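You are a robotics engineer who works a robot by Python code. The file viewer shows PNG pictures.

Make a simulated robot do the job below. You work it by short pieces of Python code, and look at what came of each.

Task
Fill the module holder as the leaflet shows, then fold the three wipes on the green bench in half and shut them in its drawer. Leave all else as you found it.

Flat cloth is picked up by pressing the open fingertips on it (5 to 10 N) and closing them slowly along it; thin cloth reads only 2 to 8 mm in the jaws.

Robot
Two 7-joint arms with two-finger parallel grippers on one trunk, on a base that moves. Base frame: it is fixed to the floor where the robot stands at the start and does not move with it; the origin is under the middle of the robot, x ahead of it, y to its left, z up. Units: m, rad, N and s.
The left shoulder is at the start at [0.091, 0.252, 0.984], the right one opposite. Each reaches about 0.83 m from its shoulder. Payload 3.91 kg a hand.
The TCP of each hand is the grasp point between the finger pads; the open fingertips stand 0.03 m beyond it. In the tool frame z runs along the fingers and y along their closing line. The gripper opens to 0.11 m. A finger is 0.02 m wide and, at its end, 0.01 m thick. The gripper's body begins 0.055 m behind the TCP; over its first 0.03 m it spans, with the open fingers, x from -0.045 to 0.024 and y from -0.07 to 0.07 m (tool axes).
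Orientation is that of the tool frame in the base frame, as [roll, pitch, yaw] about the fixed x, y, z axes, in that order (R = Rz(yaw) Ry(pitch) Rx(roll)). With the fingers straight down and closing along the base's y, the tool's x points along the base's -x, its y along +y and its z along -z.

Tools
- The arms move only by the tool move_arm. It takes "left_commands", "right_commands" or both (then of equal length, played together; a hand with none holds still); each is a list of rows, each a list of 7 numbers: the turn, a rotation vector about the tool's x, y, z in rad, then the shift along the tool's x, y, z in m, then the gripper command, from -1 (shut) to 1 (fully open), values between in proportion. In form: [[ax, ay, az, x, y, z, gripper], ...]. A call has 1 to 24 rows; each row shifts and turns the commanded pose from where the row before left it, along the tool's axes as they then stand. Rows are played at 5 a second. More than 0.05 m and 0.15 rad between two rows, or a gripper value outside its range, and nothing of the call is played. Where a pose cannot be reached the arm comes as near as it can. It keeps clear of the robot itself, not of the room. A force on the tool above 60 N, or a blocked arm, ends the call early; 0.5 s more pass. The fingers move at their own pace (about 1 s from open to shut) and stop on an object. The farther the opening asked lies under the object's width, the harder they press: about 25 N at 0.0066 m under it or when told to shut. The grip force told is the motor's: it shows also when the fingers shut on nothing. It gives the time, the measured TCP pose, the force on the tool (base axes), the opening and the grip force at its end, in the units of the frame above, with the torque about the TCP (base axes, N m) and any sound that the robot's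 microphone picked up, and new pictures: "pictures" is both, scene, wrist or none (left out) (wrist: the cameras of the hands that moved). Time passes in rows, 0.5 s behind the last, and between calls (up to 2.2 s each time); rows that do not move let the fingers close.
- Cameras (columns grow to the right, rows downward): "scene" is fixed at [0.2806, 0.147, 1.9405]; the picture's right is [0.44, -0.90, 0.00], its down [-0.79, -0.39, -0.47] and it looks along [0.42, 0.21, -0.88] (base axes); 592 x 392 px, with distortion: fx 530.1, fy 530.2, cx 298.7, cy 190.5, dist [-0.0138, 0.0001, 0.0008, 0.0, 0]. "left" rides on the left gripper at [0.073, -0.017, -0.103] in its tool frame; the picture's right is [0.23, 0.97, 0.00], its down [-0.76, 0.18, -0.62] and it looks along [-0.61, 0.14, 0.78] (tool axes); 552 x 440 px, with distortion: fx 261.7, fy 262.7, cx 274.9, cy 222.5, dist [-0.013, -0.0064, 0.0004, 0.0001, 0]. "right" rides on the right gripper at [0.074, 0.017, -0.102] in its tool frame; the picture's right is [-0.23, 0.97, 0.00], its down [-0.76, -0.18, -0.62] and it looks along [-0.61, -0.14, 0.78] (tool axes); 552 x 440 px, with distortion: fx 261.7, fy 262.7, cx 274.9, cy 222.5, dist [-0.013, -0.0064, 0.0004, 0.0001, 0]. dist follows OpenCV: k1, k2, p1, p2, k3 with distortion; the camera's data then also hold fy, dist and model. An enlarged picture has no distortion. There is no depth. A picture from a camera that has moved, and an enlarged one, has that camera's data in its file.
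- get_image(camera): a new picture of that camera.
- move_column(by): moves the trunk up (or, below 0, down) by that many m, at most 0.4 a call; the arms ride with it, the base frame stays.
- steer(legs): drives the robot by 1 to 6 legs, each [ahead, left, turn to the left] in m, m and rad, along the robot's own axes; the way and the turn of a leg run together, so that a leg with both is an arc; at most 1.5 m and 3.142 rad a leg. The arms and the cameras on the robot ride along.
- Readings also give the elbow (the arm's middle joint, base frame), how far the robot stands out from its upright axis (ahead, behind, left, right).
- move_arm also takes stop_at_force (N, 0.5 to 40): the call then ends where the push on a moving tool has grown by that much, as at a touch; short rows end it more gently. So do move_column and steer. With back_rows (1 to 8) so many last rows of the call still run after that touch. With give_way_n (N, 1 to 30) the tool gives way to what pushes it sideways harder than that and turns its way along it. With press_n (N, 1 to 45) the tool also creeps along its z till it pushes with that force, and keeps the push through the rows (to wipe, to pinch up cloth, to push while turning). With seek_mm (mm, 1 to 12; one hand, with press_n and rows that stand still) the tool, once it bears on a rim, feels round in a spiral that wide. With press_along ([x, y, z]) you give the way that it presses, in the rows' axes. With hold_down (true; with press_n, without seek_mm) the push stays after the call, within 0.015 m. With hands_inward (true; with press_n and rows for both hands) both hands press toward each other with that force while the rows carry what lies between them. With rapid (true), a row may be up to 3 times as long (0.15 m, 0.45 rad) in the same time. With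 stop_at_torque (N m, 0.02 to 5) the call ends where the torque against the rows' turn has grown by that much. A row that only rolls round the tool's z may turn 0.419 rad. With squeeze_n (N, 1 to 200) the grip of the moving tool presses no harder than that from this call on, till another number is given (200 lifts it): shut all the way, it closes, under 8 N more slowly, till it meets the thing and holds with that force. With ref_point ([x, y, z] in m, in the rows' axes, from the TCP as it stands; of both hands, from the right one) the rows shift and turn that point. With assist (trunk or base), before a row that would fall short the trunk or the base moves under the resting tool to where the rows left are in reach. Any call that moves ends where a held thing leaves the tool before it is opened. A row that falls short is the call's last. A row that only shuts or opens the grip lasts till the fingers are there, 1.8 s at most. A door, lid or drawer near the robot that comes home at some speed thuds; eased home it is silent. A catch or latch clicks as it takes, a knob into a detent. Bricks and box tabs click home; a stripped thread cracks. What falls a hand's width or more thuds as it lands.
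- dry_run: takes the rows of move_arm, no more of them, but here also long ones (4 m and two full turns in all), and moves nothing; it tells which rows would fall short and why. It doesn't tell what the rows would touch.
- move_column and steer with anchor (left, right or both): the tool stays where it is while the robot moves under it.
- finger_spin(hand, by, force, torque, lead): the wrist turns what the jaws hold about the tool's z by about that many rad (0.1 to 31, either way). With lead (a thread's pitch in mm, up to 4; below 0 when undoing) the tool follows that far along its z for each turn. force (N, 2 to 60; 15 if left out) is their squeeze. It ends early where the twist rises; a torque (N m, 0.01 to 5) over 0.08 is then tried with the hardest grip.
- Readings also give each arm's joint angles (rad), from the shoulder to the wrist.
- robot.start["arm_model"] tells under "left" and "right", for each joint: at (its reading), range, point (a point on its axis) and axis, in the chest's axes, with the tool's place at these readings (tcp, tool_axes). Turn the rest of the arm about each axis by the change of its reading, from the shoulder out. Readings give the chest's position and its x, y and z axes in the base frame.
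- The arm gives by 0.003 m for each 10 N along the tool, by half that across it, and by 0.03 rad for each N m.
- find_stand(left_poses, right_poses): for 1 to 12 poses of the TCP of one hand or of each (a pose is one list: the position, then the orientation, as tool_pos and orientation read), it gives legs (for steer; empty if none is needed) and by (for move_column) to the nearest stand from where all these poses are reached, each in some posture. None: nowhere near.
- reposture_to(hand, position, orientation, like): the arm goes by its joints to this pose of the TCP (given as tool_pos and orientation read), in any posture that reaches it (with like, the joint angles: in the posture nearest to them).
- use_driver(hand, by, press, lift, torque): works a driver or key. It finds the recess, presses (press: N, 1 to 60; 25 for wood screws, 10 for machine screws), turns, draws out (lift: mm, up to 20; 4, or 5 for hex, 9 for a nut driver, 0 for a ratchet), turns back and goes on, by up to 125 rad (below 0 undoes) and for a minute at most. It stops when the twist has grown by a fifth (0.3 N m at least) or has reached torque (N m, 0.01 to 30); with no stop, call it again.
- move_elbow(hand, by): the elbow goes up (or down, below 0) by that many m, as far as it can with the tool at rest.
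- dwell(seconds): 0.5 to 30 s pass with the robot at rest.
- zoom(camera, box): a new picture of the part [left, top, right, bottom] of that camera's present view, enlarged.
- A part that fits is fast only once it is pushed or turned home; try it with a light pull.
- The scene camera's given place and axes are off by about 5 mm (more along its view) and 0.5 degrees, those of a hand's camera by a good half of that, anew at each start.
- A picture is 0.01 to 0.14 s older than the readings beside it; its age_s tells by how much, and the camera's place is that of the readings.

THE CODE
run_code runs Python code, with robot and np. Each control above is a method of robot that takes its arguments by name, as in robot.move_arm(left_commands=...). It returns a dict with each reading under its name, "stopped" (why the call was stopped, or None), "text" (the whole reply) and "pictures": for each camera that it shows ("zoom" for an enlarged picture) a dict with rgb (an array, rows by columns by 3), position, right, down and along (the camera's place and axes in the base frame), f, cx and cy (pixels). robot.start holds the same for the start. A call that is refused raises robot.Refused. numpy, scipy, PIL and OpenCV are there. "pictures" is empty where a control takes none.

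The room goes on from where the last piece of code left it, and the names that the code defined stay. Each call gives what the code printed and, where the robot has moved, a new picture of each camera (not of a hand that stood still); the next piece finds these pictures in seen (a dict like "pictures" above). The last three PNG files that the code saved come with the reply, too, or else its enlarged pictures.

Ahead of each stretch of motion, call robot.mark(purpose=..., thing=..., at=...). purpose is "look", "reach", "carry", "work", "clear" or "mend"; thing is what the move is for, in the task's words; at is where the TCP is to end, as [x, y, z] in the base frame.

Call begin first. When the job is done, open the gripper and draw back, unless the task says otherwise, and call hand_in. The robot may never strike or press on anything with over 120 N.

Request:
begin()

```text
The code runs in /workdir/runs/start0.
time_s: 0.0
left_tool_pos: [0.3871, 0.4131, 0.8866]
left_orientation: [-3.14, -0.009, 3.14]
left_contact_force: [0.0, 0.0, 0.0]
left_torque: [0.0, 0.0, 0.0]
left_finger_gap: 0.11
left_gripper_force: 0.1
left_joint angles: [0.621, 1.866, 0.157, 2.175, 1.897, -1.52, 0.62]
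left_elbow: [0.1229, 0.5689, 1.0851]
right_tool_pos: [0.3584, 0.0618, 0.9033]
right_orientation: [3.136, -0.007, -3.136]
right_contact_force: [0.0, 0.0, 0.0]
right_torque: [0.0, 0.0, 0.0]
right_finger_gap: 0.11
right_gripper_force: 0.0
right_joint angles: [2.279, 0.023, -1.295, 1.878, -1.41, 1.805, -1.262]
right_elbow: [0.4231, -0.2311, 1.0151]
trunk travel left (down, up): [-0.243, 0.272]
robot x, y, heading: [0.0005, -0.0002, -0.004]
stands out: [0.49, 0.32, 0.65, 0.31]
chest position: [0.075, -0.0, 0.9957]
chest axes: [[0.8027, 0.0, -0.5964], [0.0, 1.0, 0.0], [0.5964, 0.0, 0.8027]]
at 0 s; pictures: scene, right, left
```

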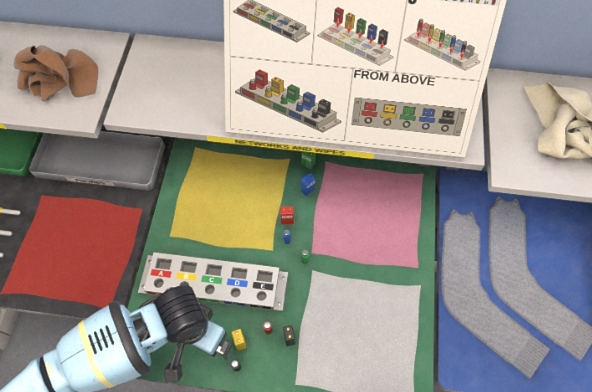

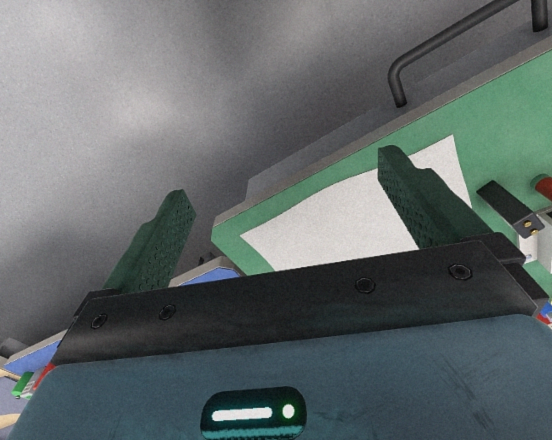

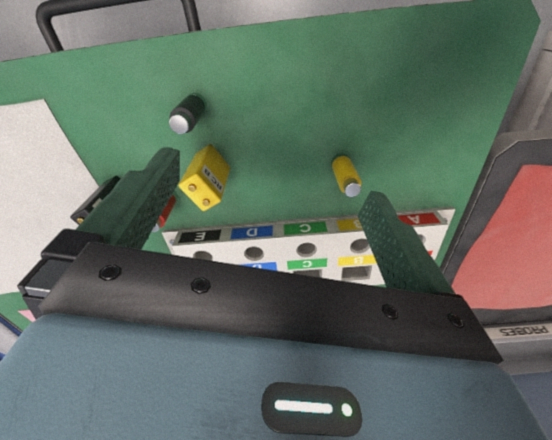

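```python
import json
print({k:(v if k not in('pictures',) else None) for k,v in robot.start.items()})
for k,v in robot.start['pictures'].items():
    print(k,{a:b for a,b in v.items() if a!='rgb'})
from PIL import Image
def Z(cam,box,name):
    r=robot.zoom(camera=cam,box=box)
    p=r['pictures']['zoom']
    Image.fromarray(p['rgb']).save(name+'.png')
    return p
z1=Z('scene',[220,0,500,170],'z1')
z2=Z('scene',[130,235,330,392],'z2')
z3=Z('scene',[240,140,380,280],'z3')
print(z1['rgb'].shape,{a:b for a,b in z1.items() if a!='rgb'})
```

```text
{'stopped': None, 'text': 'time_s: 0.0\nleft_tool_pos: [0.3871, 0.4131, 0.8866]\nleft_orientation: [-3.14, -0.009, 3.14]\nleft_contact_force: [0.0, 0.0, 0.0]\nleft_torque: [0.0, 0.0, 0.0]\nleft_finger_gap: 0.11\nleft_gripper_force: 0.1\nleft_joint angles: [0.621, 1.866, 0.157, 2.175, 1.897, -1.52, 0.62]\nleft_elbow: [0.1229, 0.5689, 1.0851]\nright_tool_pos: [0.3584, 0.0618, 0.9033]\nright_orientation: [3.136, -0.007, -3.136]\nright_contact_force: [0.0, 0.0, 0.0]\nright_torque: [0.0, 0.0, 0.0]\nright_finger_gap: 0.11\nright_gripper_force: 0.0\nright_joint angles: [2.279, 0.023, -1.295, 1.878, -1.41, 1.805, -1.262]\nright_elbow: [0.4231, -0.2311, 1.0151]\ntrunk travel left (down, up): [-0.243, 0.272]\nrobot x, y, heading: [0.0005, -0.0002, -0.004]\nstands out: [0.49, 0.32, 0.65, 0.31]\nchest position: [0.075, -0.0, 0.9957]\nchest axes: [[0.8027, 0.0, -0.5964], [0.0, 1.0, 0.0], [0.5964, 0.0, 0.8027]]', 'time_s': 0.0, 'left_tool_pos': [0.3871, 0.4131, 0.8866], 'left_orientation': [-3.14, -0.009, 3.14], 'left_contact_force': [0.0, 0.0, 0.0], 'left_torque': [0.0, 0.0, 0.0], 'left_finger_gap': 0.11, 'left_gripper_force': 0.1, 'left_joint angles': [0.621, 1.866, 0.157, 2.175, 1.897, -1.52, 0.62], 'left_elbow': [0.1229, 0.5689, 1.0851],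 'right_tool_pos': [0.3584, 0.0618, 0.9033], 'right_orientation': [3.136, -0.007, -3.136], 'right_contact_force': [0.0, 0.0, 0.0], 'right_torque': [0.0, 0.0, 0.0], 'right_finger_gap': 0.11, 'right_gripper_force': 0.0, 'right_joint angles': [2.279, 0.023, -1.295, 1.878, -1.41, 1.805, -1.262], 'right_elbow': [0.4231, -0.2311, 1.0151], 'trunk travel left (down, up)': [-0.243, 0.272], 'robot x, y, heading': [0.0005, -0.0002, -0.004], 'stands out': [0.49, 0.32, 0.65, 0.31], 'chest position': [0.075, -0.0, 0.9957], 'chest axes': [[0.8027, 0.0, -0.5964], [0.0, 1.0, 0.0], [0.5964, 0.0, 0.8027]], 'pictures': None, 'arm_model': {'left': {'at': [0.62046, 1.86576, 0.15743, 2.17503, 1.89805, -1.51983, 0.61889], 'range': [[-1.15192, 2.96706], [-0.40143, 2.56563], [-2.56563, 2.56563], [0.03491, 2.51327], [-2.86234, 2.86234], [-2.00713, 2.00713], [-3.00197, 3.00197]], 'point': [[0.02, 0.182, 0.0], [0.02, 0.252, 0.0], [0.0031, 0.3475, 0.0236], [-0.0148, 0.5691, 0.0996], [0.0607, 0.5348, 0.1604], [0.2039, 0.4134, 0.2521], [0.2363, 0.4133, 0.2076]], 'axis': [[0.0, -1.0, 0.0], [0.8136, 0.0, 0.5814], [0.169, -0.9568, -0.2365], [0.677, 0.2871, -0.6777], [-0.6855, 0.5811, -0.4386], [-0.4713, -0.8134, -0.3411], [-0.5891, 0.0025, 0.808]], 'slides': [False, False, False, False, False, False, False], 'tcp': [0.3158, 0.4129, 0.0985], 'tool_axes': [[-0.808, 0.0019, -0.5892], [0.003, 1.0, -0.0009], [0.5891, -0.0025, -0.808]]}, 'right': {'at': [2.27975, 0.02321, -1.29503, 1.8778, -1.41092, 1.80537, -1.26187], 'range': [[-1.15192, 2.96706], [-0.40143, 2.56563], [-2.56563, 2.56563], [0.03491, 2.51327], [-2.86234, 2.86234], [-2.00713, 2.00713], [-3.00197, 3.00197]], 'point': [[0.02, -0.182, 0.0], [0.02, -0.252, 0.0], [0.0958, -0.2543, 0.065], [0.2678, -0.2308, 0.2232], [0.2504, -0.132, 0.2452], [0.1706,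 0.0611, 0.2482], [0.2031, 0.0613, 0.2038]], 'axis': [[0.0, -1.0, 0.0], [0.651, 0.0, -0.7591], [0.7589, -0.0232, 0.6508], [-0.6312, -0.2722, 0.7263], [-0.3822, 0.924, 0.0142], [-0.7668, -0.3086, -0.5628], [0.5903, 0.005, -0.8071]], 'slides': [False, False, False, False, False, False, False], 'tcp': [0.2828, 0.062, 0.0948], 'tool_axes': [[-0.8071, -0.0048, -0.5904], [-0.0068, 1.0, 0.0012], [0.5903, 0.005, -0.8071]]}}}
scene {'position': array([0.2806, 0.147 , 1.9405]), 'right': array([ 0.4415, -0.8972,  0.    ]), 'down': array([-0.793 , -0.3902, -0.4679]), 'along': array([ 0.4198,  0.2066, -0.8838]), 'f': 530.1, 'cx': 298.7, 'cy': 190.5, 'fy': 530.2, 'dist': array([-0.0138,  0.0001,  0.0008,  0.    ,  0.    ]), 'model': 'radial', 'age_s': 0.052}
right {'position': array([0.285 , 0.0784, 1.0066]), 'right': array([0.2219, 0.975 , 0.0049]), 'down': array([ 0.7671, -0.1776,  0.6165]), 'along': array([ 0.602 , -0.1331, -0.7873]), 'f': 261.7, 'cx': 274.9, 'cy': 222.5, 'fy': 262.7, 'dist': array([-0.013 , -0.0064,  0.0004,  0.0001,  0.    ]), 'model': 'radial', 'age_s': 0.055}
left {'position': array([0.3148, 0.3959, 0.9901]), 'right': array([-0.226 ,  0.9742,  0.0012]), 'down': array([0.7672, 0.1772, 0.6165]), 'along': array([ 0.6003,  0.1402, -0.7874]), 'f': 261.7, 'cx': 274.9, 'cy': 222.5, 'fy': 262.7, 'dist': array([-0.013 , -0.0064,  0.0004,  0.0001,  0.    ]), 'model': 'radial', 'age_s': 0.023}
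(393, 592, 3) {'position': array([0.2806, 0.147 , 1.9405]), 'right': array([ 0.4415, -0.8972,  0.    ]), 'down': array([-0.793 , -0.3902, -0.4679]), 'along': array([ 0.4198,  0.2066, -0.8838]), 'f': 1116.6, 'cx': 166.1, 'cy': 419.5, 'age_s': 0.052}
at 0 s; pictures: z1.png, z2.png, z3.png
```

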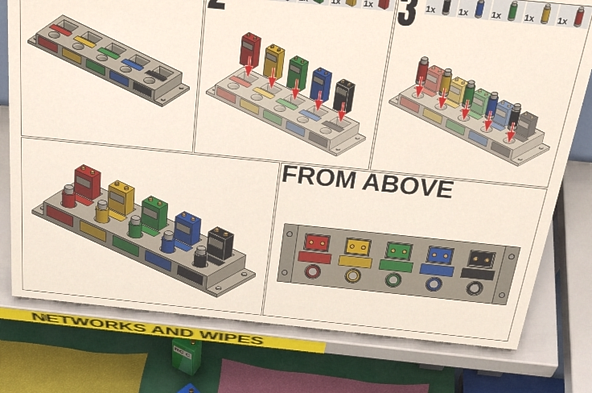

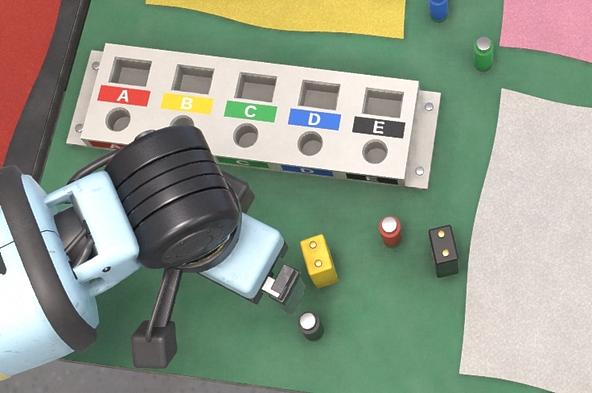

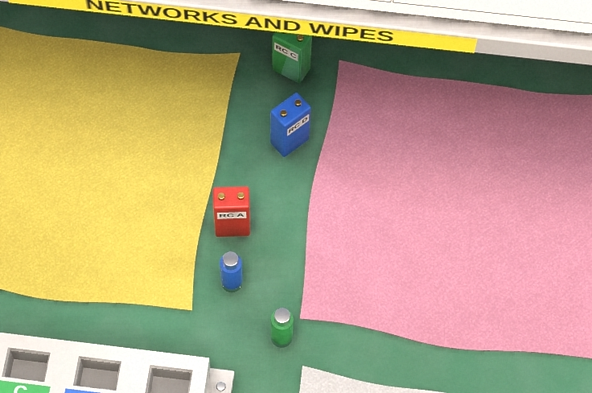

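```python
z1=Z('scene',[312,0,412,70],'z1')
z2=Z('scene',[228,55,348,135],'z2')
z3=Z('scene',[350,72,470,152],'z3')
```

```text
at 0 s; pictures: z1.png, z2.png, z3.png
```

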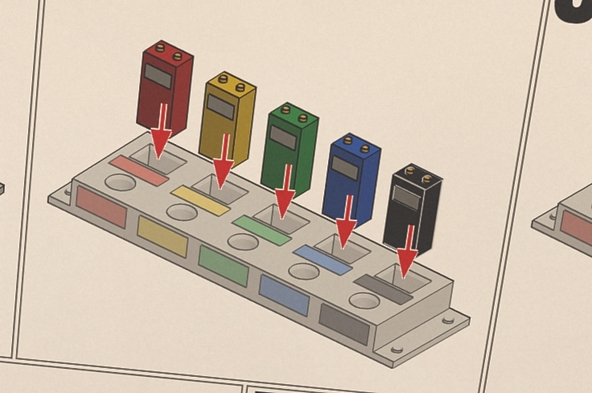

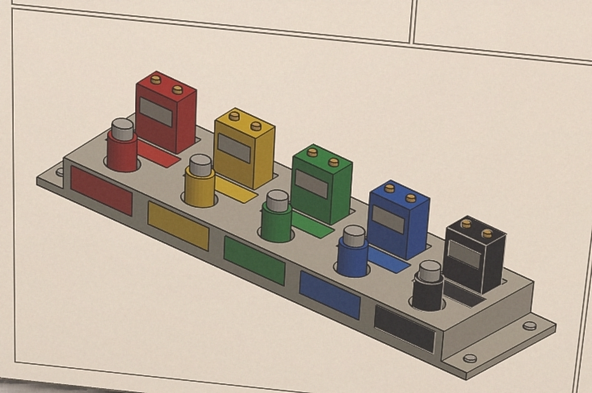

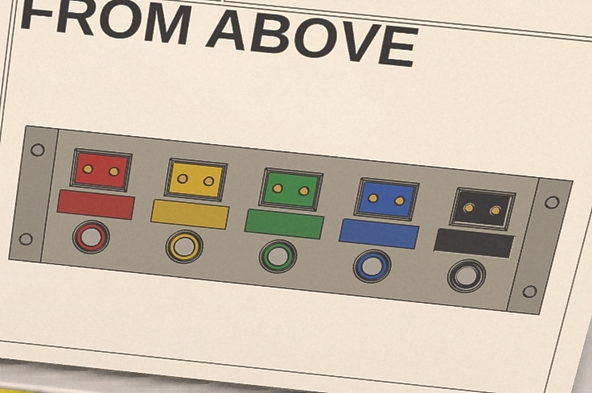

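```python
z1=Z('scene',[398,0,503,75],'z1')
z2=Z('scene',[222,0,322,66],'z2')
z3=Z('left',[130,60,470,330],'z3')
```

```text
at 0 s; pictures: z1.png, z2.png, z3.png
```

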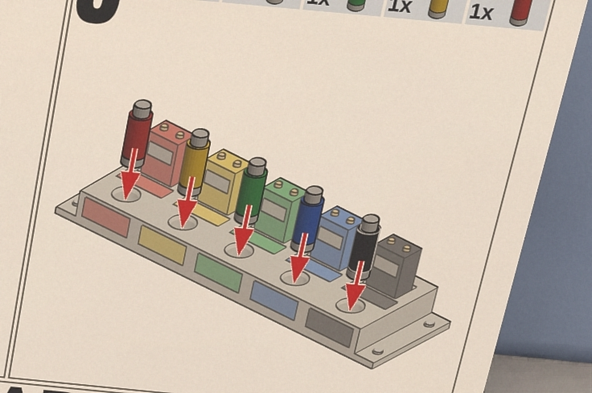

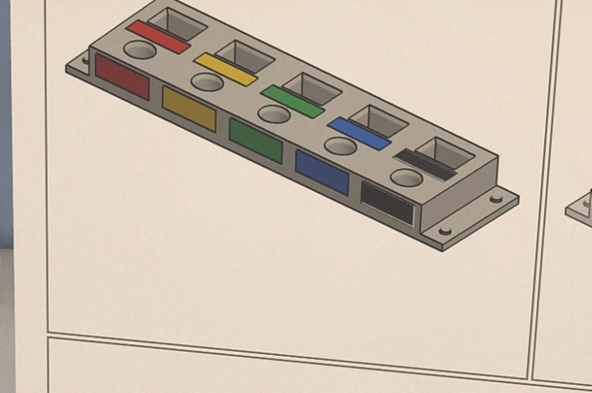

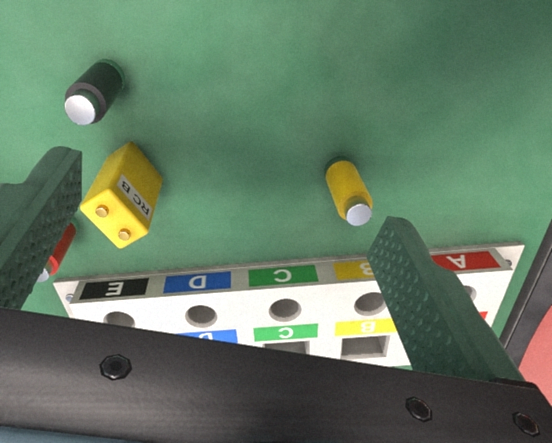

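```python
import cv2
from scipy.spatial.transform import Rotation as Rot
def ray(p,u,v):
    f=p['f']; fy=p.get('fy',f)
    x=(u-p['cx'])/f; y=(v-p['cy'])/fy
    if 'dist' in p and p['dist'] is not None:
        K=np.array([[f,0,p['cx']],[0,fy,p['cy']],[0,0,1.]])
        x,y=cv2.undistortPoints(np.array([[[u,v]]],float),K,np.array(p['dist'],float))[0,0]
    d=np.array(p['along'])+x*np.array(p['right'])+y*np.array(p['down'])
    return np.array(p['position'],float),d/np.linalg.norm(d)
def onz(p,u,v,z):
    o,d=ray(p,u,v); return o+d*(z-o[2])/d[2]
def proj(p,P):
    P=np.atleast_2d(P)-np.array(p['position'])
    x=P@p['right']/(P@p['along']); y=P@p['down']/(P@p['along'])
    if 'dist' in p and p['dist'] is not None:
        k1,k2,p1,p2,k3=p['dist']; r2=x*x+y*y; s=1+k1*r2+k2*r2*r2+k3*r2**3
        x,y=x*s+2*p1*x*y+p2*(r2+2*x*x), y*s+p1*(r2+2*y*y)+2*p2*x*y
    return np.stack([p['cx']+p['f']*x,p['cy']+p.get('fy',p['f'])*y],-1)
def tri(*obs):
    A=np.zeros((3,3));b=np.zeros(3);R=[]
    for p,u,v in obs:
        o,d=ray(p,u,v);M=np.eye(3)-np.outer(d,d);A+=M;b+=M@o;R.append((o,M))
    X=np.linalg.solve(A,b)
    return X,[round(float(np.linalg.norm(M@(X-o))),4) for o,M in R]
np.set_printoptions(precision=4,suppress=True,linewidth=150)
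S0=robot.start['pictures']['scene'];L0=robot.start['pictures']['left'];R0=robot.start['pictures']['right']
sA=Z('scene',[205,310,305,376],'z1')
sB=Z('scene',[135,245,235,311],'z2')
sC=Z('scene',[195,250,295,316],'z3')
```

```text
at 0 s; pictures: z1.png, z2.png, z3.png
```

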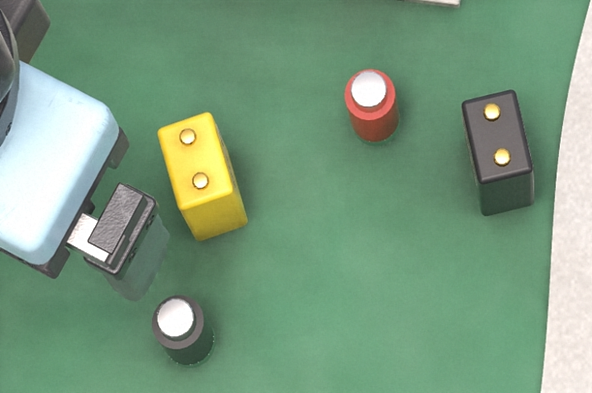

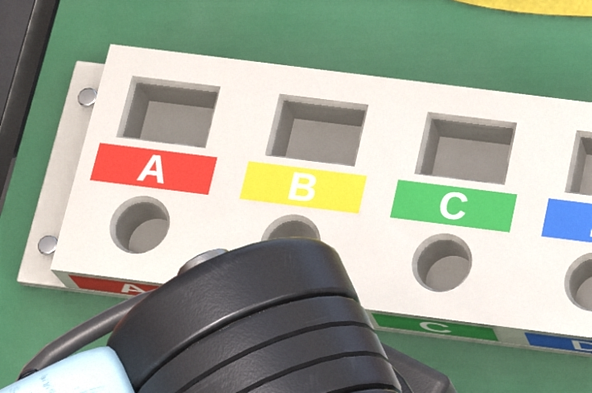

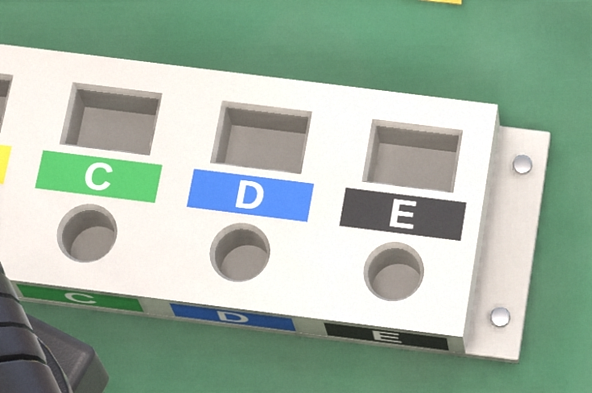

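```python
lA=Z('left',[140,85,290,215],'z1')
lB=Z('left',[150,180,320,300],'z2')
lC=Z('left',[300,140,470,290],'z3')
```

```text
at 0 s; pictures: z1.png, z2.png, z3.png
```

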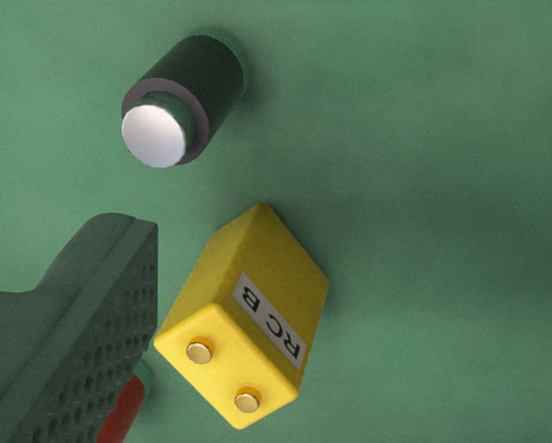

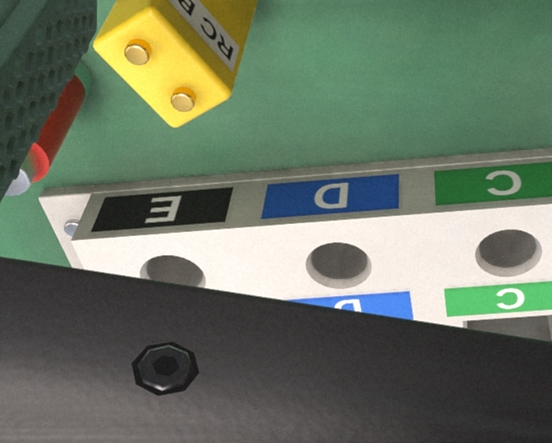

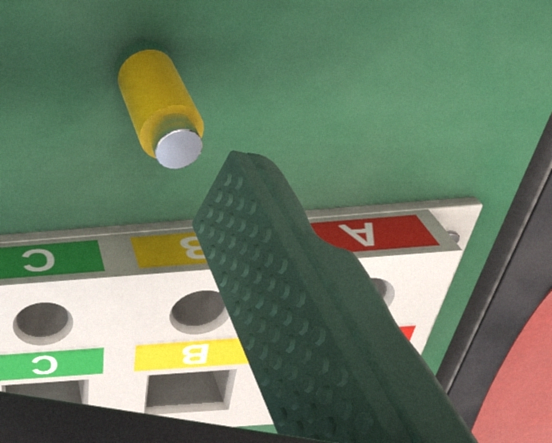

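```python
print('blk cyl top',tri((sA,176,316),(lA,154,136)))
print('yel t1',tri((sA,188,136),(lA,247,401)))
print('yel t2',tri((sA,200,181),(lA,199,351)))
print('yel bottom corner',tri((sA,197,240),(lA,263,202)))
print('holeD',tri((sC,240,252),(lB,338,265)))
print('holeC',tri((sC,87,233),(lB,508,253)))
print('flange fr',tri((sC,519,360),(lB,38,197)))
print('flange fl',tri((sB,17,283),(lC,482,204)))
print('top fr',tri((sC,463,337),(lB,73,240)))
print('top fl',tri((sB,51,270),(lC,461,249)))
rA=Z('right',[330,0,552,180],'z1')
rB=Z('right',[200,120,552,290],'z2')
sD=Z('scene',[280,255,440,392],'z3')
```

```text
blk cyl top (array([0.3922, 0.3482, 0.8079]), [0.0073, 0.0073])
yel t1 (array([0.4507, 0.3729, 0.8084]), [0.0069, 0.0069])
yel t2 (array([0.4376, 0.3611, 0.8112]), [0.007, 0.007])
yel bottom corner (array([0.4255, 0.3634, 0.7515]), [0.0079, 0.0079])
holeD (array([0.5376, 0.4278, 0.7682]), [0.0062, 0.0062])
holeC (array([0.5211, 0.4877, 0.7623]), [0.0045, 0.0045])
flange fr (array([0.5481, 0.315 , 0.7514]), [0.0077, 0.0077])
flange fl (array([0.4436, 0.6493, 0.7319]), [0.0019, 0.0019])
top fr (array([0.542 , 0.3347, 0.7753]), [0.007, 0.007])
top fl (array([0.4507, 0.6293, 0.7582]), [0.0014, 0.0014])
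at 0 s; pictures: z1.png, z2.png, z3.png
```

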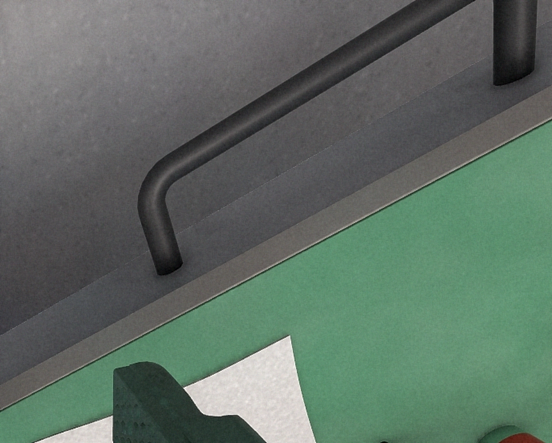

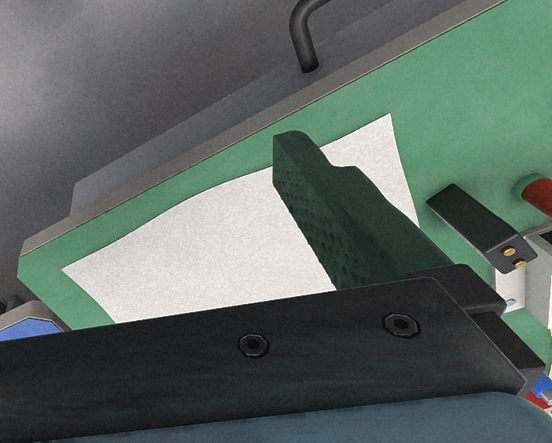

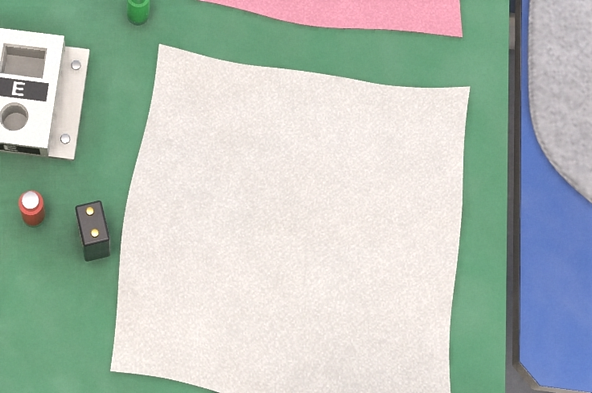

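```python
rC=Z('right',[440,120,552,260],'z1')
lD=Z('left',[0,0,220,176],'z2')
lE=Z('left',[20,150,150,254],'z3')
```

```text
at 0 s; pictures: z1.png, z2.png, z3.png
```

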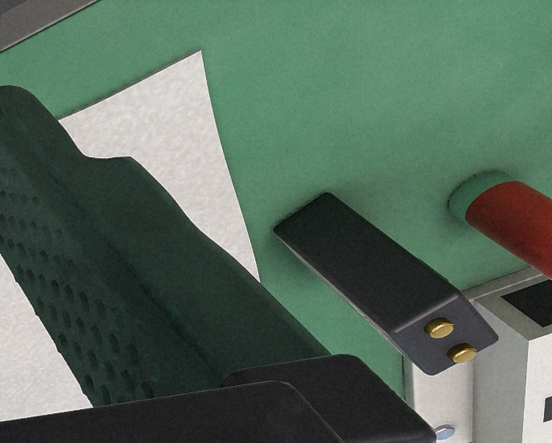

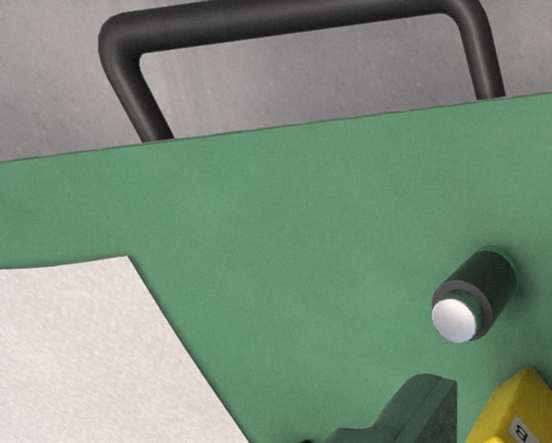

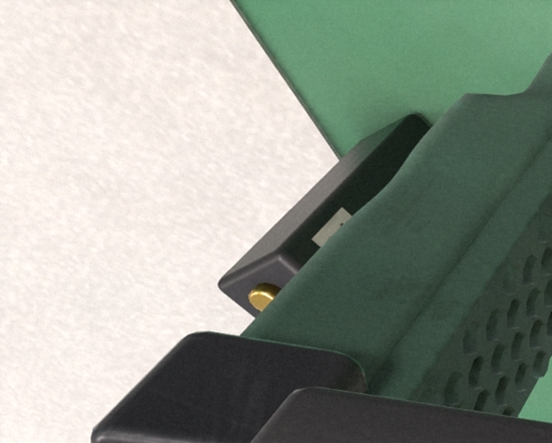

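```python
sE=Z('scene',[260,138,360,204],'z1')
sF=Z('scene',[250,200,350,266],'z2')
sG=Z('scene',[90,0,390,200],'z3')
```

```text
at 0 s; pictures: z1.png, z2.png, z3.png
```

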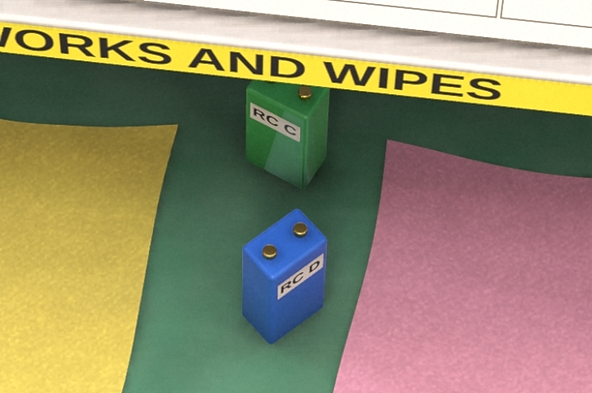

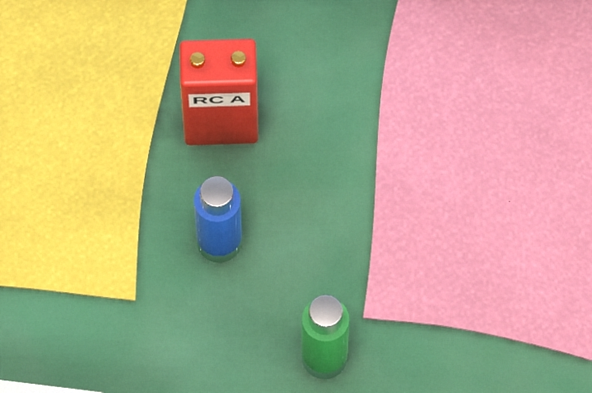

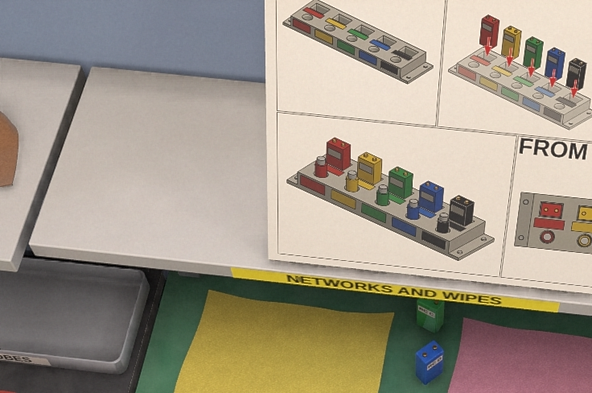

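```python
from scipy.optimize import least_squares
# camera corrections in the camera frame
CAL={'scene':np.zeros(6),'left':np.zeros(6),'right':np.zeros(6)}
def corr(p,c,off=np.zeros(3)):
    R=np.stack([p['right'],p['down'],p['along']],1)
    U,_,Vt=np.linalg.svd(R);R=U@Vt
    R2=R@Rot.from_rotvec(c[3:]).as_matrix()
    q={k:v for k,v in p.items()}
    q['position']=np.array(p['position'])+R@c[:3]+off
    q['right'],q['down'],q['along']=R2[:,0],R2[:,1],R2[:,2]
    return q
OBS=[] # (cam, stationkey, pic, name, u, v, sigma px)
def add(cam,st,p,d,s=1.5):
    pp={k:v for k,v in p.items() if k!='rgb'}
    for n,(u,v) in d.items(): OBS.append((cam,st,pp,n,u,v,s))
add('scene','S',sA,{'kc':(176,316),'y1':(188,136),'y2':(200,181),'k1':(491.5,111),'k2':(502,157)})
add('scene','S',sC,{'hD':(240,252),'hC':(87,233),'fFR':(519,360),'tFR':(463,337),'hE':(393.5,271),'sBR':(522,164),'sFR':(500,317),'tBR':(498,104),'fBR':(550,131)})
add('scene','S',sB,{'fFL':(17,283),'tFL':(51,270),'hC':(442,262),'hA':(139.5,225),'tBL':(110,44),'fBL':(77,61)})
add('scene','S',sD,{'wFL':(111,371)})
add('left','L0',lA,{'kc':(154,136),'y1':(247,401),'y2':(199,351)})
add('left','L0',lB,{'hD':(338,265),'hC':(508,253),'fFR':(38,197),'tFR':(73,240),'sFR':(72,227)})
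add('left','L0',lC,{'hC':(43,323),'fFL':(482,204),'tFL':(461,249)})
add('left','L0',lD,{'wFL':(128,256)})
add('left','L0',lE,{'k2':(261,298)},3)
add('right','R0',rC,{'wFL':(201,50),'k2':(440,329),'k1':(462,355),'sBR':(445,433)},2)
GROUPS={'top':['hA','hB','hC','hD','hE','tFR','tFL','tBR','tBL'],'term':['y1','y2','k1','k2'],'fl':['fFR','fFL','fBR','fBL'],'scr':['sBR','sFR']}
EXTRA=[]
def BA(verbose=True):
    global CAL,PTS,OFF,GZ
    names=sorted({o[3] for o in OBS}); sts=sorted({o[1] for o in OBS if o[0]!='scene'})
    gs=[g for g in GROUPS if any(n in names for n in GROUPS[g])]
    P0=[]
    for n in names:
        if 'PTS' in globals() and n in PTS: P0.append(PTS[n]); continue
        ob=[o for o in OBS if o[3]==n]
        P0.append(onz(ob[-1][2],ob[-1][4],ob[-1][5],0.78))
    x0=np.concatenate([CAL['scene'],CAL['left'],CAL['right'],np.zeros(3*len(sts)),np.full(len(gs),0.78),np.ravel(P0)])
    def un(x):
        c={'scene':x[:6],'left':x[6:12],'right':x[12:18]};i=18
        off={s:x[i+3*k:i+3*k+3] for k,s in enumerate(sts)};i+=3*len(sts)
        gz={g:x[i+k] for k,g in enumerate(gs)};i+=len(gs)
        P={n:x[i+3*k:i+3*k+3] for k,n in enumerate(names)}
        return c,off,gz,P
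    def res(x):
        c,off,gz,P=un(x);r=[];cache={}
        for cam,st,p,n,u,v,s in OBS:
            if id(p) not in cache: cache[id(p)]=corr(p,c[cam],off.get(st,np.zeros(3)))
            r+=list((proj(cache[id(p)],P[n])[0]-[u,v])/s)
        r+=list(c['scene']/[.004,.004,.007,.007,.007,.007])
        for h in('left','right'): r+=list(c[h]/[.0025,.0025,.004,.004,.004,.004])
        for s in sts: r+=list(off[s]/0.0015)
        for g in gs:
            for n in GROUPS[g]:
                if n in P: r.append((P[n][2]-gz[g])/0.0003)
        for f in EXTRA: r+=list(f(c,off,gz,P))
        return np.array(r)
    s=least_squares(res,x0,x_scale='jac',loss='soft_l1',f_scale=2)
    CAL,OFF,GZ,PTS=un(s.x)
    if verbose:
        r=res(s.x)
        print('cost',s.cost,'bad',[(o[1],o[3],np.round(r[2*i:2*i+2]*o[6],1)) for i,o in enumerate(OBS) if np.abs(r[2*i:2*i+2]).max()>2])
        print(CAL);print(OFF);print(GZ)
BA()
for n in PTS: print(n,PTS[n])
```

```text
cost 8.98524752380731 bad []
{'scene': array([ 0.0006,  0.0018,  0.004 , -0.011 , -0.0021,  0.0016]), 'left': array([ 0.0026,  0.0011, -0.0026, -0.0027,  0.0023, -0.0024]), 'right': array([-0.0019,  0.0003,  0.003 , -0.0006, -0.0056,  0.0008])}
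{'L0': array([-0.0001,  0.0009,  0.0005]), 'R0': array([ 0.0002, -0.0007, -0.0002])}
{'top': np.float64(0.7844692815194004), 'term': np.float64(0.8185446773936456), 'fl': np.float64(0.7602135011667206), 'scr': np.float64(0.7629456157768477)}
fBL [0.5143 0.6597 0.7602]
fBR [0.6224 0.3455 0.7602]
fFL [0.4283 0.63   0.7602]
fFR [0.5367 0.3156 0.7602]
hA [0.4646 0.5909 0.7845]
hC [0.5027 0.4801 0.7845]
hD [0.5217 0.4245 0.7845]
hE [0.5407 0.3695 0.7845]
k1 [0.4954 0.2797 0.8185]
k2 [0.4826 0.2692 0.8186]
kc [0.386  0.3477 0.8084]
sBR [0.6047 0.3492 0.763 ]
sFR [0.5471 0.3285 0.7629]
tBL [0.5211 0.6414 0.7845]
tBR [0.6163 0.3642 0.7845]
tFL [0.435  0.6113 0.7845]
tFR [0.5302 0.3349 0.7845]
wFL [0.409  0.2211 0.7583]
y1 [0.4403 0.3723 0.8185]
y2 [0.4288 0.3608 0.8186]
at 0 s; pictures: none, as the robot has not moved
```

```python
def C(cam,p,st=None): return corr(p,CAL[cam],OFF.get(st,np.zeros(3)))
def sz(p,u,v,z): return onz(C('scene',p),u,v,z)
ex=PTS['tFR']-PTS['tFL']; ex[2]=0; ex/=np.linalg.norm(ex)   # to the right along the holder
ey=np.array([-ex[1],ex[0],0])
print(ex,ey,np.degrees(np.arctan2(ey[1],ey[0])))
zt=GZ['top']
slots={'A':(sB,[(132,76),(220,86),(207,148),(117,137)]),'B':(sB,[(280,94),(368,105),(355,166),(266,155)]),'C':(sB,[(428,112),(516,123),(505,184),(416,174)]),'C2':(sC,[(73,82),(162,93),(150,155),(60,144)]),'D':(sC,[(222,100),(312,111),(302,173),(211,162)]),'E':(sC,[(372,119),(462,130),(454,192),(363,181)])}
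for k,(p,c) in slots.items():
    Q=np.array([sz(p,u,v,zt) for u,v in c]);print(k,Q.mean(0),np.linalg.norm(Q-np.roll(Q,1,0),axis=1))
print('hole d',np.linalg.norm(sz(sC,210,252,zt)-sz(sC,270,252,zt)))
zm=0.8155
mods={'yel':(sA,[(158,128),(211,111),(233,194),(180,211)]),'blk':(sA,[(462,101),(515,89),(532,172),(478,184)]),'red':(sF,[(180,40),(255,39),(257,81),(181,83)]),'blu':(sE,[(242,246),(296,207),(327,238),(272,277)])}
for k,(p,c) in mods.items():
    Q=np.array([sz(p,u,v,zm) for u,v in c]);print(k,Q.mean(0),np.linalg.norm(Q-np.roll(Q,1,0),axis=1))
for k,(p,a,b) in {'red':(sF,(197,59),(238.5,58)),'blu':(sE,(269,252),(300,229)),'yel':(sA,(188,136),(200,181)),'blk':(sA,(491.5,111),(502,157))}.items():
    A=sz(p,*a,0.8185);B=sz(p,*b,0.8185);print(k,(A+B)/2,np.linalg.norm(A-B),np.degrees(np.arctan2(*(B-A)[1::-1])))
print('grn term',sz(sE,305,92,.8185),[sz(sE,u,v,.757) for u,v in[(246,165),(304,189),(327,153)]])
for k,(p,a) in {'red':(sA,(368,88)),'blk':(sA,(176,316)),'blu':(sF,(216.5,191)),'grn':(sF,(325.5,311))}.items(): print('cyl',k,sz(p,*a,.8084))
print('cyl yel',onz(C('left',lC,'L0'),178,148,.8084))
print('cyl dia',np.linalg.norm(sz(sA,344,97,.80)-sz(sA,396,97,.80)),np.linalg.norm(sz(sA,351,88,.808)-sz(sA,386,88,.808)))
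def ortho(p,z,org,w,h,res=0.001):
    a=np.arange(0,w,res);b=np.arange(0,h,res)[::-1]
    A,B=np.meshgrid(a,b)
    P=org[None]+A.reshape(-1,1)*ex+B.reshape(-1,1)*ey;P[:,2]=z
    uv=proj(p,P).astype(np.float32).reshape(*A.shape,2)
    return cv2.remap(p['rgb'],uv[...,0],uv[...,1],cv2.INTER_CUBIC)
def bf(P): P=np.asarray(P); return np.array([P@ex,P@ey,P[2]])
def fb(a,b,z): return a*ex+b*ey+np.array([0,0,z])
im=ortho(C('scene',S0),.757,fb(-.7,.3,0),1.1,.85)
Image.fromarray(im).save('o.png')
```

```text
[ 0.3256 -0.9455  0.    ] [0.9455 0.3256 0.    ] 19.002385529747006
A [0.5078 0.6056 0.7845] [0.025  0.0349 0.0252 0.0355]
B [0.5267 0.5502 0.7845] [0.0248 0.0348 0.0247 0.0349]
C [0.5457 0.4949 0.7845] [0.0251 0.0346 0.0246 0.0346]
C2 [0.5458 0.4948 0.7845] [0.0251 0.0349 0.025  0.035 ]
D [0.5649 0.4395 0.7845] [0.0249 0.0351 0.0248 0.0352]
E [0.5837 0.384  0.7845] [0.0247 0.0349 0.0246 0.035 ]
hole d 0.02256917001880866
yel [0.4344 0.3661 0.8155] [0.0302 0.0194 0.0303 0.0192]
blk [0.4887 0.2747 0.8155] [0.0296 0.0193 0.0297 0.0194]
red [0.7399 0.406  0.8155] [0.0187 0.0297 0.0183 0.0299]
blu [0.8368 0.3978 0.8155] [0.0187 0.0286 0.0191 0.0288]
red [0.7394 0.4059 0.8185] 0.016324208636850576 -62.37368942316455
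blu [0.8359 0.3974 0.8185] 0.01651581784993016 -23.88374849727225
yel [0.4344 0.3664 0.8185] 0.0163761203274928 -135.90061130185862
blk [0.4889 0.2747 0.8185] 0.016488662128904038 -140.36583023881016
grn term [0.903  0.4202 0.8185] [array([0.8927, 0.4423, 0.757 ]), array([0.8929, 0.4146, 0.757 ]), array([0.9135, 0.4134, 0.757 ])]
cyl red [0.485  0.3246 0.8084]
cyl blk [0.386  0.3477 0.8084]
cyl blu [0.6926 0.3831 0.8084]
cyl grn [0.6667 0.3235 0.8084]
cyl yel [0.4073 0.4871 0.8084]
cyl dia 0.018744685580769915 0.012544216826215768
at 0 s; pictures: o.png
```

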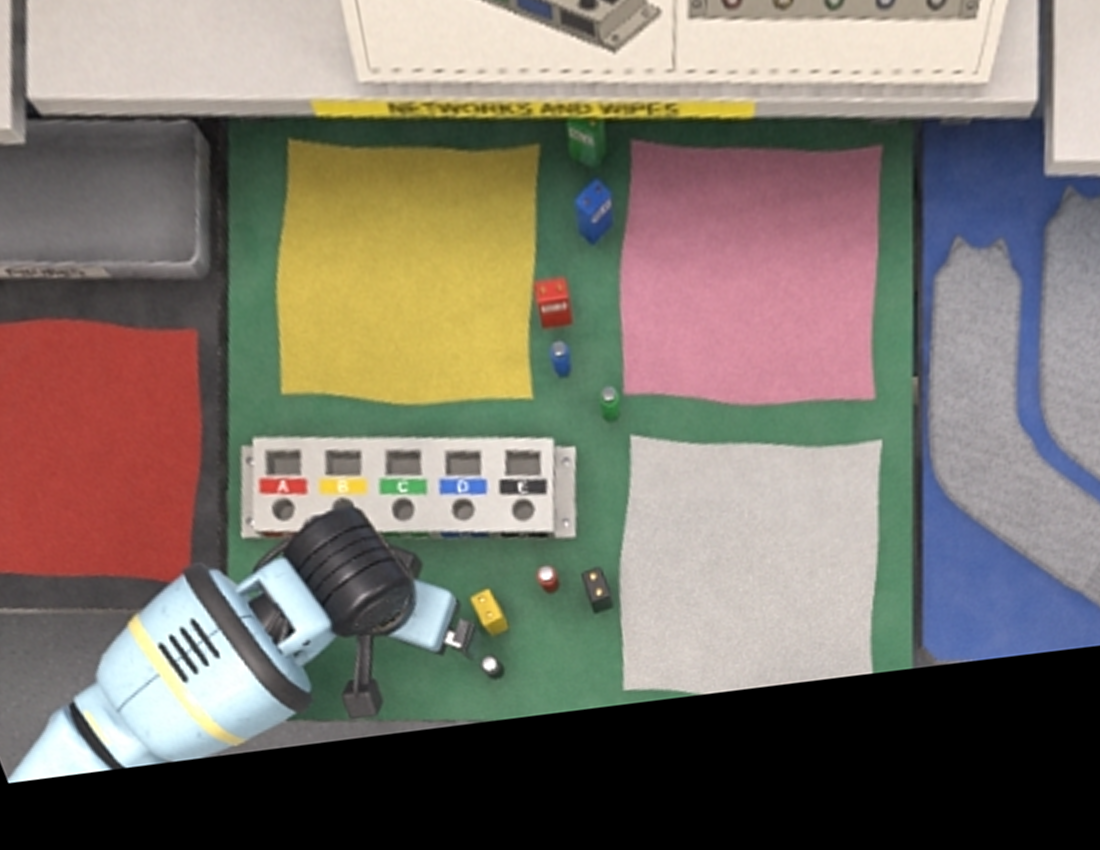

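```python
ST=robot.start
def RM(o): return Rot.from_euler('xyz',o).as_matrix()
def Rh(psi,tilt=0,roll=0):
    # psi: heading (deg, base) of the hand's forward (-x tool); tilt: fingers swung forward
    R=np.array([[-1,0,0],[0,1,0],[0,0,-1.]])
    return Rot.from_euler('z',psi,degrees=True).as_matrix()@Rot.from_euler('y',-tilt,degrees=True).as_matrix()@Rot.from_euler('x',roll,degrees=True).as_matrix()@R
def pose(P,R): return list(map(float,P))+list(map(float,Rot.from_matrix(R).as_euler('xyz')))
def cur(h): return np.array(ST[h+'_tool_pos']),RM(ST[h+'_orientation'])
def rel(P0,R0,P1,R1,g):
    return list(map(float,Rot.from_matrix(R0.T@R1).as_rotvec()))+list(map(float,R0.T@(P1-P0)))+[float(g)]
def dry(h,poses):
    P,R=cur(h);rows=[]
    for P1,R1 in poses:
        rows.append(rel(P,R,np.array(P1),R1,0));P,R=np.array(P1),R1
    return robot.dry_run(**{h+'_commands':rows})['text']
for t in (0,20,35,50):
    print(t,robot.find_stand(left_poses=[pose([.902,.428,.80],Rh(0,t))])['text'])
print(dry('left',[([.74,.406,.8],Rh(27.6,0))]))
print(dry('left',[([.74,.406,.8],Rh(27.6,30))]))
print(dry('left',[([.902,.428,.8],Rh(0,45))]))
for n,(a,b) in {'hr':((rA,155,190),(lD,118,35))}.items():
    X,e=tri((C('right',a[0],'R0'),*a[1:]),(C('left',b[0],'L0'),*b[1:]));print(n,bf(X),e)
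for uv in[(170,270),(515,78)]:
    print([bf(onz(C('right',rA,'R0'),*uv,z)) for z in(.66,.68,.70)])
print([bf(onz(C('right',rA,'R0'),*uv,.757)) for uv in[(0,410),(551,119)]],[bf(onz(C('left',lD,'L0'),*uv,.757)) for uv in[(0,162),(551,94)]])
```

```text
0 legs: [[0.3, 0.075, 0.0]]
by: 0.0
20 legs: [[0.3, 0.0, 0.0]]
by: 0.0
35 legs: [[0.225, 0.0, 0.0]]
by: 0.0
50 legs: [[0.15, 0.075, 0.0]]
by: -0.1
left hand would fall short: row 1 (row 1: joint 2 at its end (1 is at the shoulder); short by 0.05 m and 0.052 rad; no clear posture reaches the last pose from here; it does with the base 0.1 m ahead and 0.0 to the left; it does with the tool turned by [0.244, -0.471, 0.0] rad about the base axes; with assist the robot looks for a place from which the rows are in reach)
every row is in reach
left hand would fall short: row 1 (row 1: joint 2 at its end (1 is at the shoulder); short by 0.096 m and 0.14 rad; no clear posture reaches the last pose from here; it does with the base 0.1 m ahead and 0.0 to the left and the trunk moved by -0.15; with assist the robot looks for a place from which the rows are in reach)
hr [-0.0635  0.3977  0.6902] [0.0027, 0.0027]
[array([-0.0667,  0.4521,  0.66  ]), array([-0.0615,  0.443 ,  0.68  ]), array([-0.0564,  0.4339,  0.7   ])]
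[array([-0.2218,  0.4528,  0.66  ]), array([-0.2076,  0.4436,  0.68  ]), array([-0.1934,  0.4345,  0.7   ])]
[array([0.0387, 0.4269, 0.757 ]), array([-0.1636,  0.428 ,  0.757 ])] [array([-0.0518,  0.4281,  0.757 ]), array([-0.2352,  0.4286,  0.757 ])]
at 0 s; pictures: scene
```

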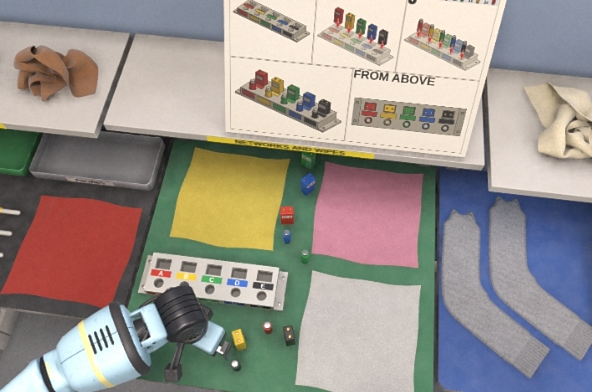

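```python
for z in (0.8,0.68,0.55):
    print(z,dry('right',[([x,-0.05,z],Rh(0,0)) for x in (.35,.3,.25,.2,.15,.1,.05,0,-.05)]))
for z in (0.5,0.4,0.3):
    print(z,dry('right',[([.35,-.3,.7],Rh(0,0))]+[([x,-0.2,z],Rh(0,0)) for x in (.35,.3,.25,.2,.15,.1,.05,0,-.05)]))
print([m for m in dir(robot) if not m.startswith('_')])
```

```text
0.8 right hand would fall short: row 3, 4, 5, 6, 7, 8, 9 (row 3: the arm would meet the robot's body; short by 0.01 m and 0.0 rad; no clear posture reaches the last pose from here; it does with the base 0.1 m ahead and 0.0 to the left and the trunk moved by -0.15; with assist the robot looks for a place from which the rows are in reach)
0.68 right hand would fall short: row 5, 6, 7, 8, 9 (row 5: joint 4 at its end (1 is at the shoulder); short by 0.048 m and 0.0 rad; no clear posture reaches the last pose from here; it does with the base 0.0 m ahead and 0.2 to the left and the trunk moved by 0.15; with assist the robot looks for a place from which the rows are in reach)
0.55 right hand would fall short: row 7, 8, 9 (row 7: the arm would meet the robot's body; short by 0.053 m and 0.0 rad; no clear posture reaches the last pose from here; it does with the base 0.0 m ahead and 0.2 to the left; with assist the robot looks for a place from which the rows are in reach)
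0.5 right hand would fall short: row 7, 8, 9, 10 (row 7: the arm would meet the robot's body; short by 0.049 m and 0.0 rad; no clear posture reaches the last pose from here; it does with the base 0.071 m ahead and 0.071 to the left; with assist the robot looks for a place from which the rows are in reach)
0.4 right hand would fall short: row 6, 7, 8, 9, 10 (row 6: the arm would meet the robot's body; short by 0.031 m and 0.0 rad; no clear posture reaches the last pose from here; it does with the base 0.1 m ahead and 0.0 to the left; it does with the tool turned by [0.262, 0.0, 0.0] rad about the base axes; with assist the robot looks for a place from which the rows are in reach)
0.3 right hand would fall short: row 6, 7, 8, 9, 10 (row 6: the arm would meet the robot's body; short by 0.031 m and 0.0 rad; another posture of the arm reaches the last pose; with assist the robot looks for a place from which the rows are in reach)
['Refused', 'start']
at 0 s; pictures: scene
```

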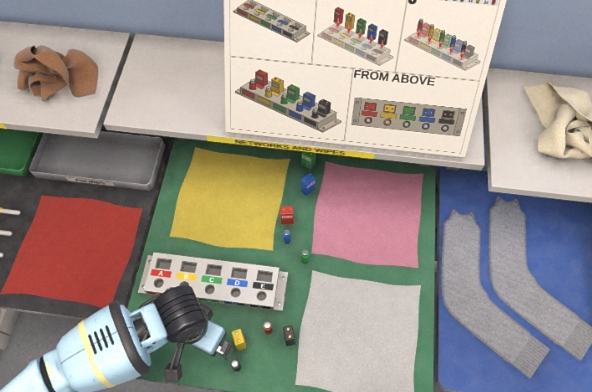

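```python
rD=Z('right',[150,100,350,290],'z1')
lF=Z('left',[380,0,552,170],'z2')
sH=Z('scene',[0,250,212,392],'z3')
for n,p in(('z1',rD),('z2',lF)):
    im=(255*(p['rgb']/255.)**0.6).astype(np.uint8);Image.fromarray(im).save(n+'.png')
```

```text
at 0 s; pictures: z3.png, z1.png, z2.png
```

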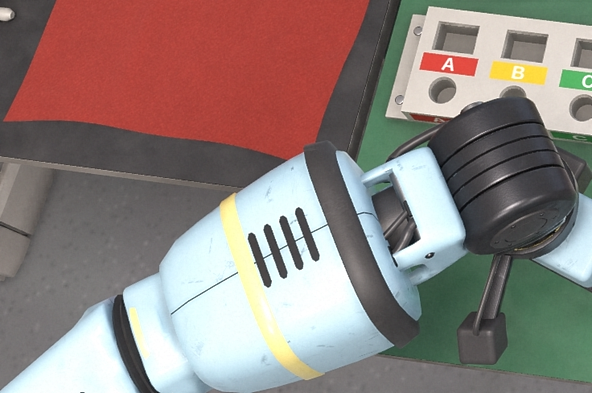

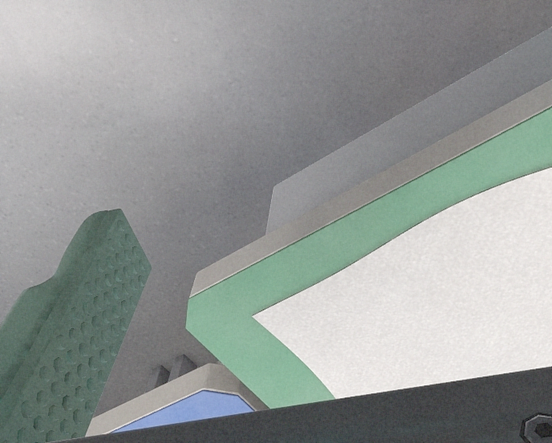

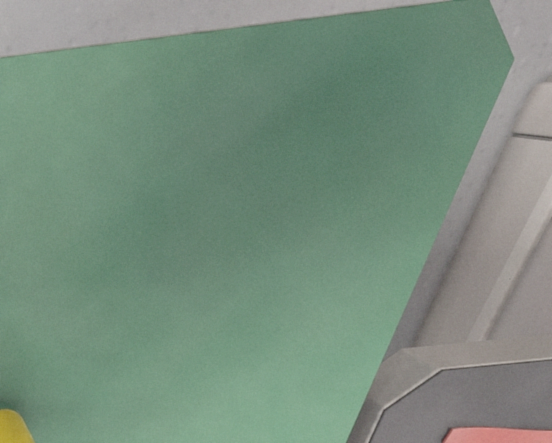

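```python
def onb(p,u,v,b):
    o,d=ray(p,u,v); t=(b-o@ey)/(d@ey); return bf(o+t*d)
q=C('right',rD,'R0')
print('drawer lower right',[onb(q,275,185,b) for b in(.435,.44,.45)],'upper',onb(q,268,232,.44),'slab',onb(q,197,274,.428),onb(q,190,297,.428))
print('foot',bf(onz(C('left',lF,'L0'),545,85,.04)),bf(sz(sH,5,280,.04)),bf(sz(sH,55,170,.04)))
print('feet right',bf(onz(q,162,367,.04)),bf(onz(q,182,356,.04)))
AM=robot.start['arm_model']
def fk(h,qq):
    m=AM[h];T=np.eye(4);pts=[]
    for i in range(7):
        a=np.array(m['axis'][i]);a=a/np.linalg.norm(a);p=np.array(m['point'][i])
        pts.append(T[:3,:3]@p+T[:3,3])
        R=Rot.from_rotvec(a*(qq[i]-m['at'][i])).as_matrix();M=np.eye(4);M[:3,:3]=R;M[:3,3]=p-R@p
        T=T@M
    return T[:3,:3]@np.array(m['tcp'])+T[:3,3],T[:3,:3]@np.array(m['tool_axes']).T,np.array(pts)
cp=np.array(ST['chest position']);cR=np.array(ST['chest axes']).T
for h in('left','right'):
    P,R,pts=fk(h,ST[h+'_joint angles'])
    print(cp+cR@P,'\n',cR@R,'\n',cp+pts@cR.T)
```

```text
drawer lower right [array([0.1535, 0.435 , 0.6608]), array([0.1582, 0.44  , 0.6485]), array([0.1677, 0.45  , 0.6238])] upper [0.158  0.44   0.7051] slab [0.1951 0.428  0.7332] [0.1953 0.428  0.7534]
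foot [-1.1141  0.5254  0.04  ] [-1.1301  0.526   0.04  ] [-1.1185  0.6689  0.04  ]
feet right [0.874 0.927 0.04 ] [0.813  0.9245 0.04  ]
[0.3873 0.4131 0.8865] 
 [[-1.      0.0007 -0.0084]
 [ 0.0007  1.     -0.0013]
 [ 0.0083 -0.0013 -0.9999]] 
 [[0.0911 0.182  0.9838]
 [0.0911 0.252  0.9838]
 [0.0915 0.3475 1.0128]
 [0.1225 0.5691 1.0846]
 [0.2193 0.5348 1.0883]
 [0.389  0.4134 1.0765]
 [0.3885 0.4134 1.0215]]
[0.3582 0.0621 0.9029] 
 [[-1.     -0.0055 -0.0092]
 [-0.0056  1.      0.0051]
 [ 0.0091  0.0051 -0.9999]] 
 [[ 0.0911 -0.182   0.9838]
 [ 0.0911 -0.252   0.9838]
 [ 0.1907 -0.2543  0.9907]
 [ 0.4231 -0.2307  1.0149]
 [ 0.4222 -0.1319  1.0429]
 [ 0.3599  0.0611  1.093 ]
 [ 0.3594  0.0613  1.038 ]]
at 0 s; pictures: none, as the robot has not moved
```

```python
for x in (.68,.72,.76,.80,.84,.88):
    r=robot.find_stand(left_poses=[pose([x,.25,.79],Rh(0,0))])
    t=dry('left',[([x,.25,.79],Rh(0,0))])
    print(x,r['text'].replace('\n',' '),'|',t)
```

```text
0.68 legs: [[0.075, 0.0, 0.0]] by: 0.0 | left hand would fall short: row 1 (row 1: joint 2 at its end (1 is at the shoulder); short by 0.027 m and 0.0 rad; another posture of the arm reaches the last pose; with assist the robot looks for a place from which the rows are in reach)
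0.72 legs: [[0.15, 0.0, 0.0]] by: 0.0 | left hand would fall short: row 1 (row 1: joint 2 at its end (1 is at the shoulder); short by 0.066 m and 0.0 rad; another posture of the arm reaches the last pose; with assist the robot looks for a place from which the rows are in reach)
0.76 legs: [[0.15, 0.0, 0.0]] by: 0.0 | left hand would fall short: row 1 (row 1: joint 2 at its end (1 is at the shoulder); short by 0.102 m and 0.0 rad; no clear posture reaches the last pose from here; it does with the base 0.1 m ahead and 0.0 to the left; it does with the tool turned by [0.0, -0.524, 0.0] rad about the base axes; with assist the robot looks for a place from which the rows are in reach)
0.8 legs: [[0.225, 0.0, 0.0]] by: 0.0 | left hand would fall short: row 1 (row 1: joint 2 at its end (1 is at the shoulder); short by 0.141 m and 0.0 rad; no clear posture reaches the last pose from here; it does with the base 0.1 m ahead and 0.0 to the left and the trunk moved by -0.15; with assist the robot looks for a place from which the rows are in reach)
0.84 legs: [[0.225, 0.0, 0.0]] by: -0.1 | left hand would fall short: row 1 (row 1: joint 2 at its end (1 is at the shoulder); short by 0.178 m and 0.0 rad; no clear posture reaches the last pose from here; it does with the base 0.2 m ahead and 0.0 to the left; with assist the robot looks for a place from which the rows are in reach)
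0.88 legs: [[0.3, 0.0, 0.0]] by: 0.0 | left hand would fall short: row 1 (row 1: joint 2 at its end (1 is at the shoulder); short by 0.216 m and 0.0 rad; no clear posture reaches the last pose from here; it does with the base 0.2 m ahead and 0.0 to the left; with assist the robot looks for a place from which the rows are in reach)
at 0 s; pictures: scene
```

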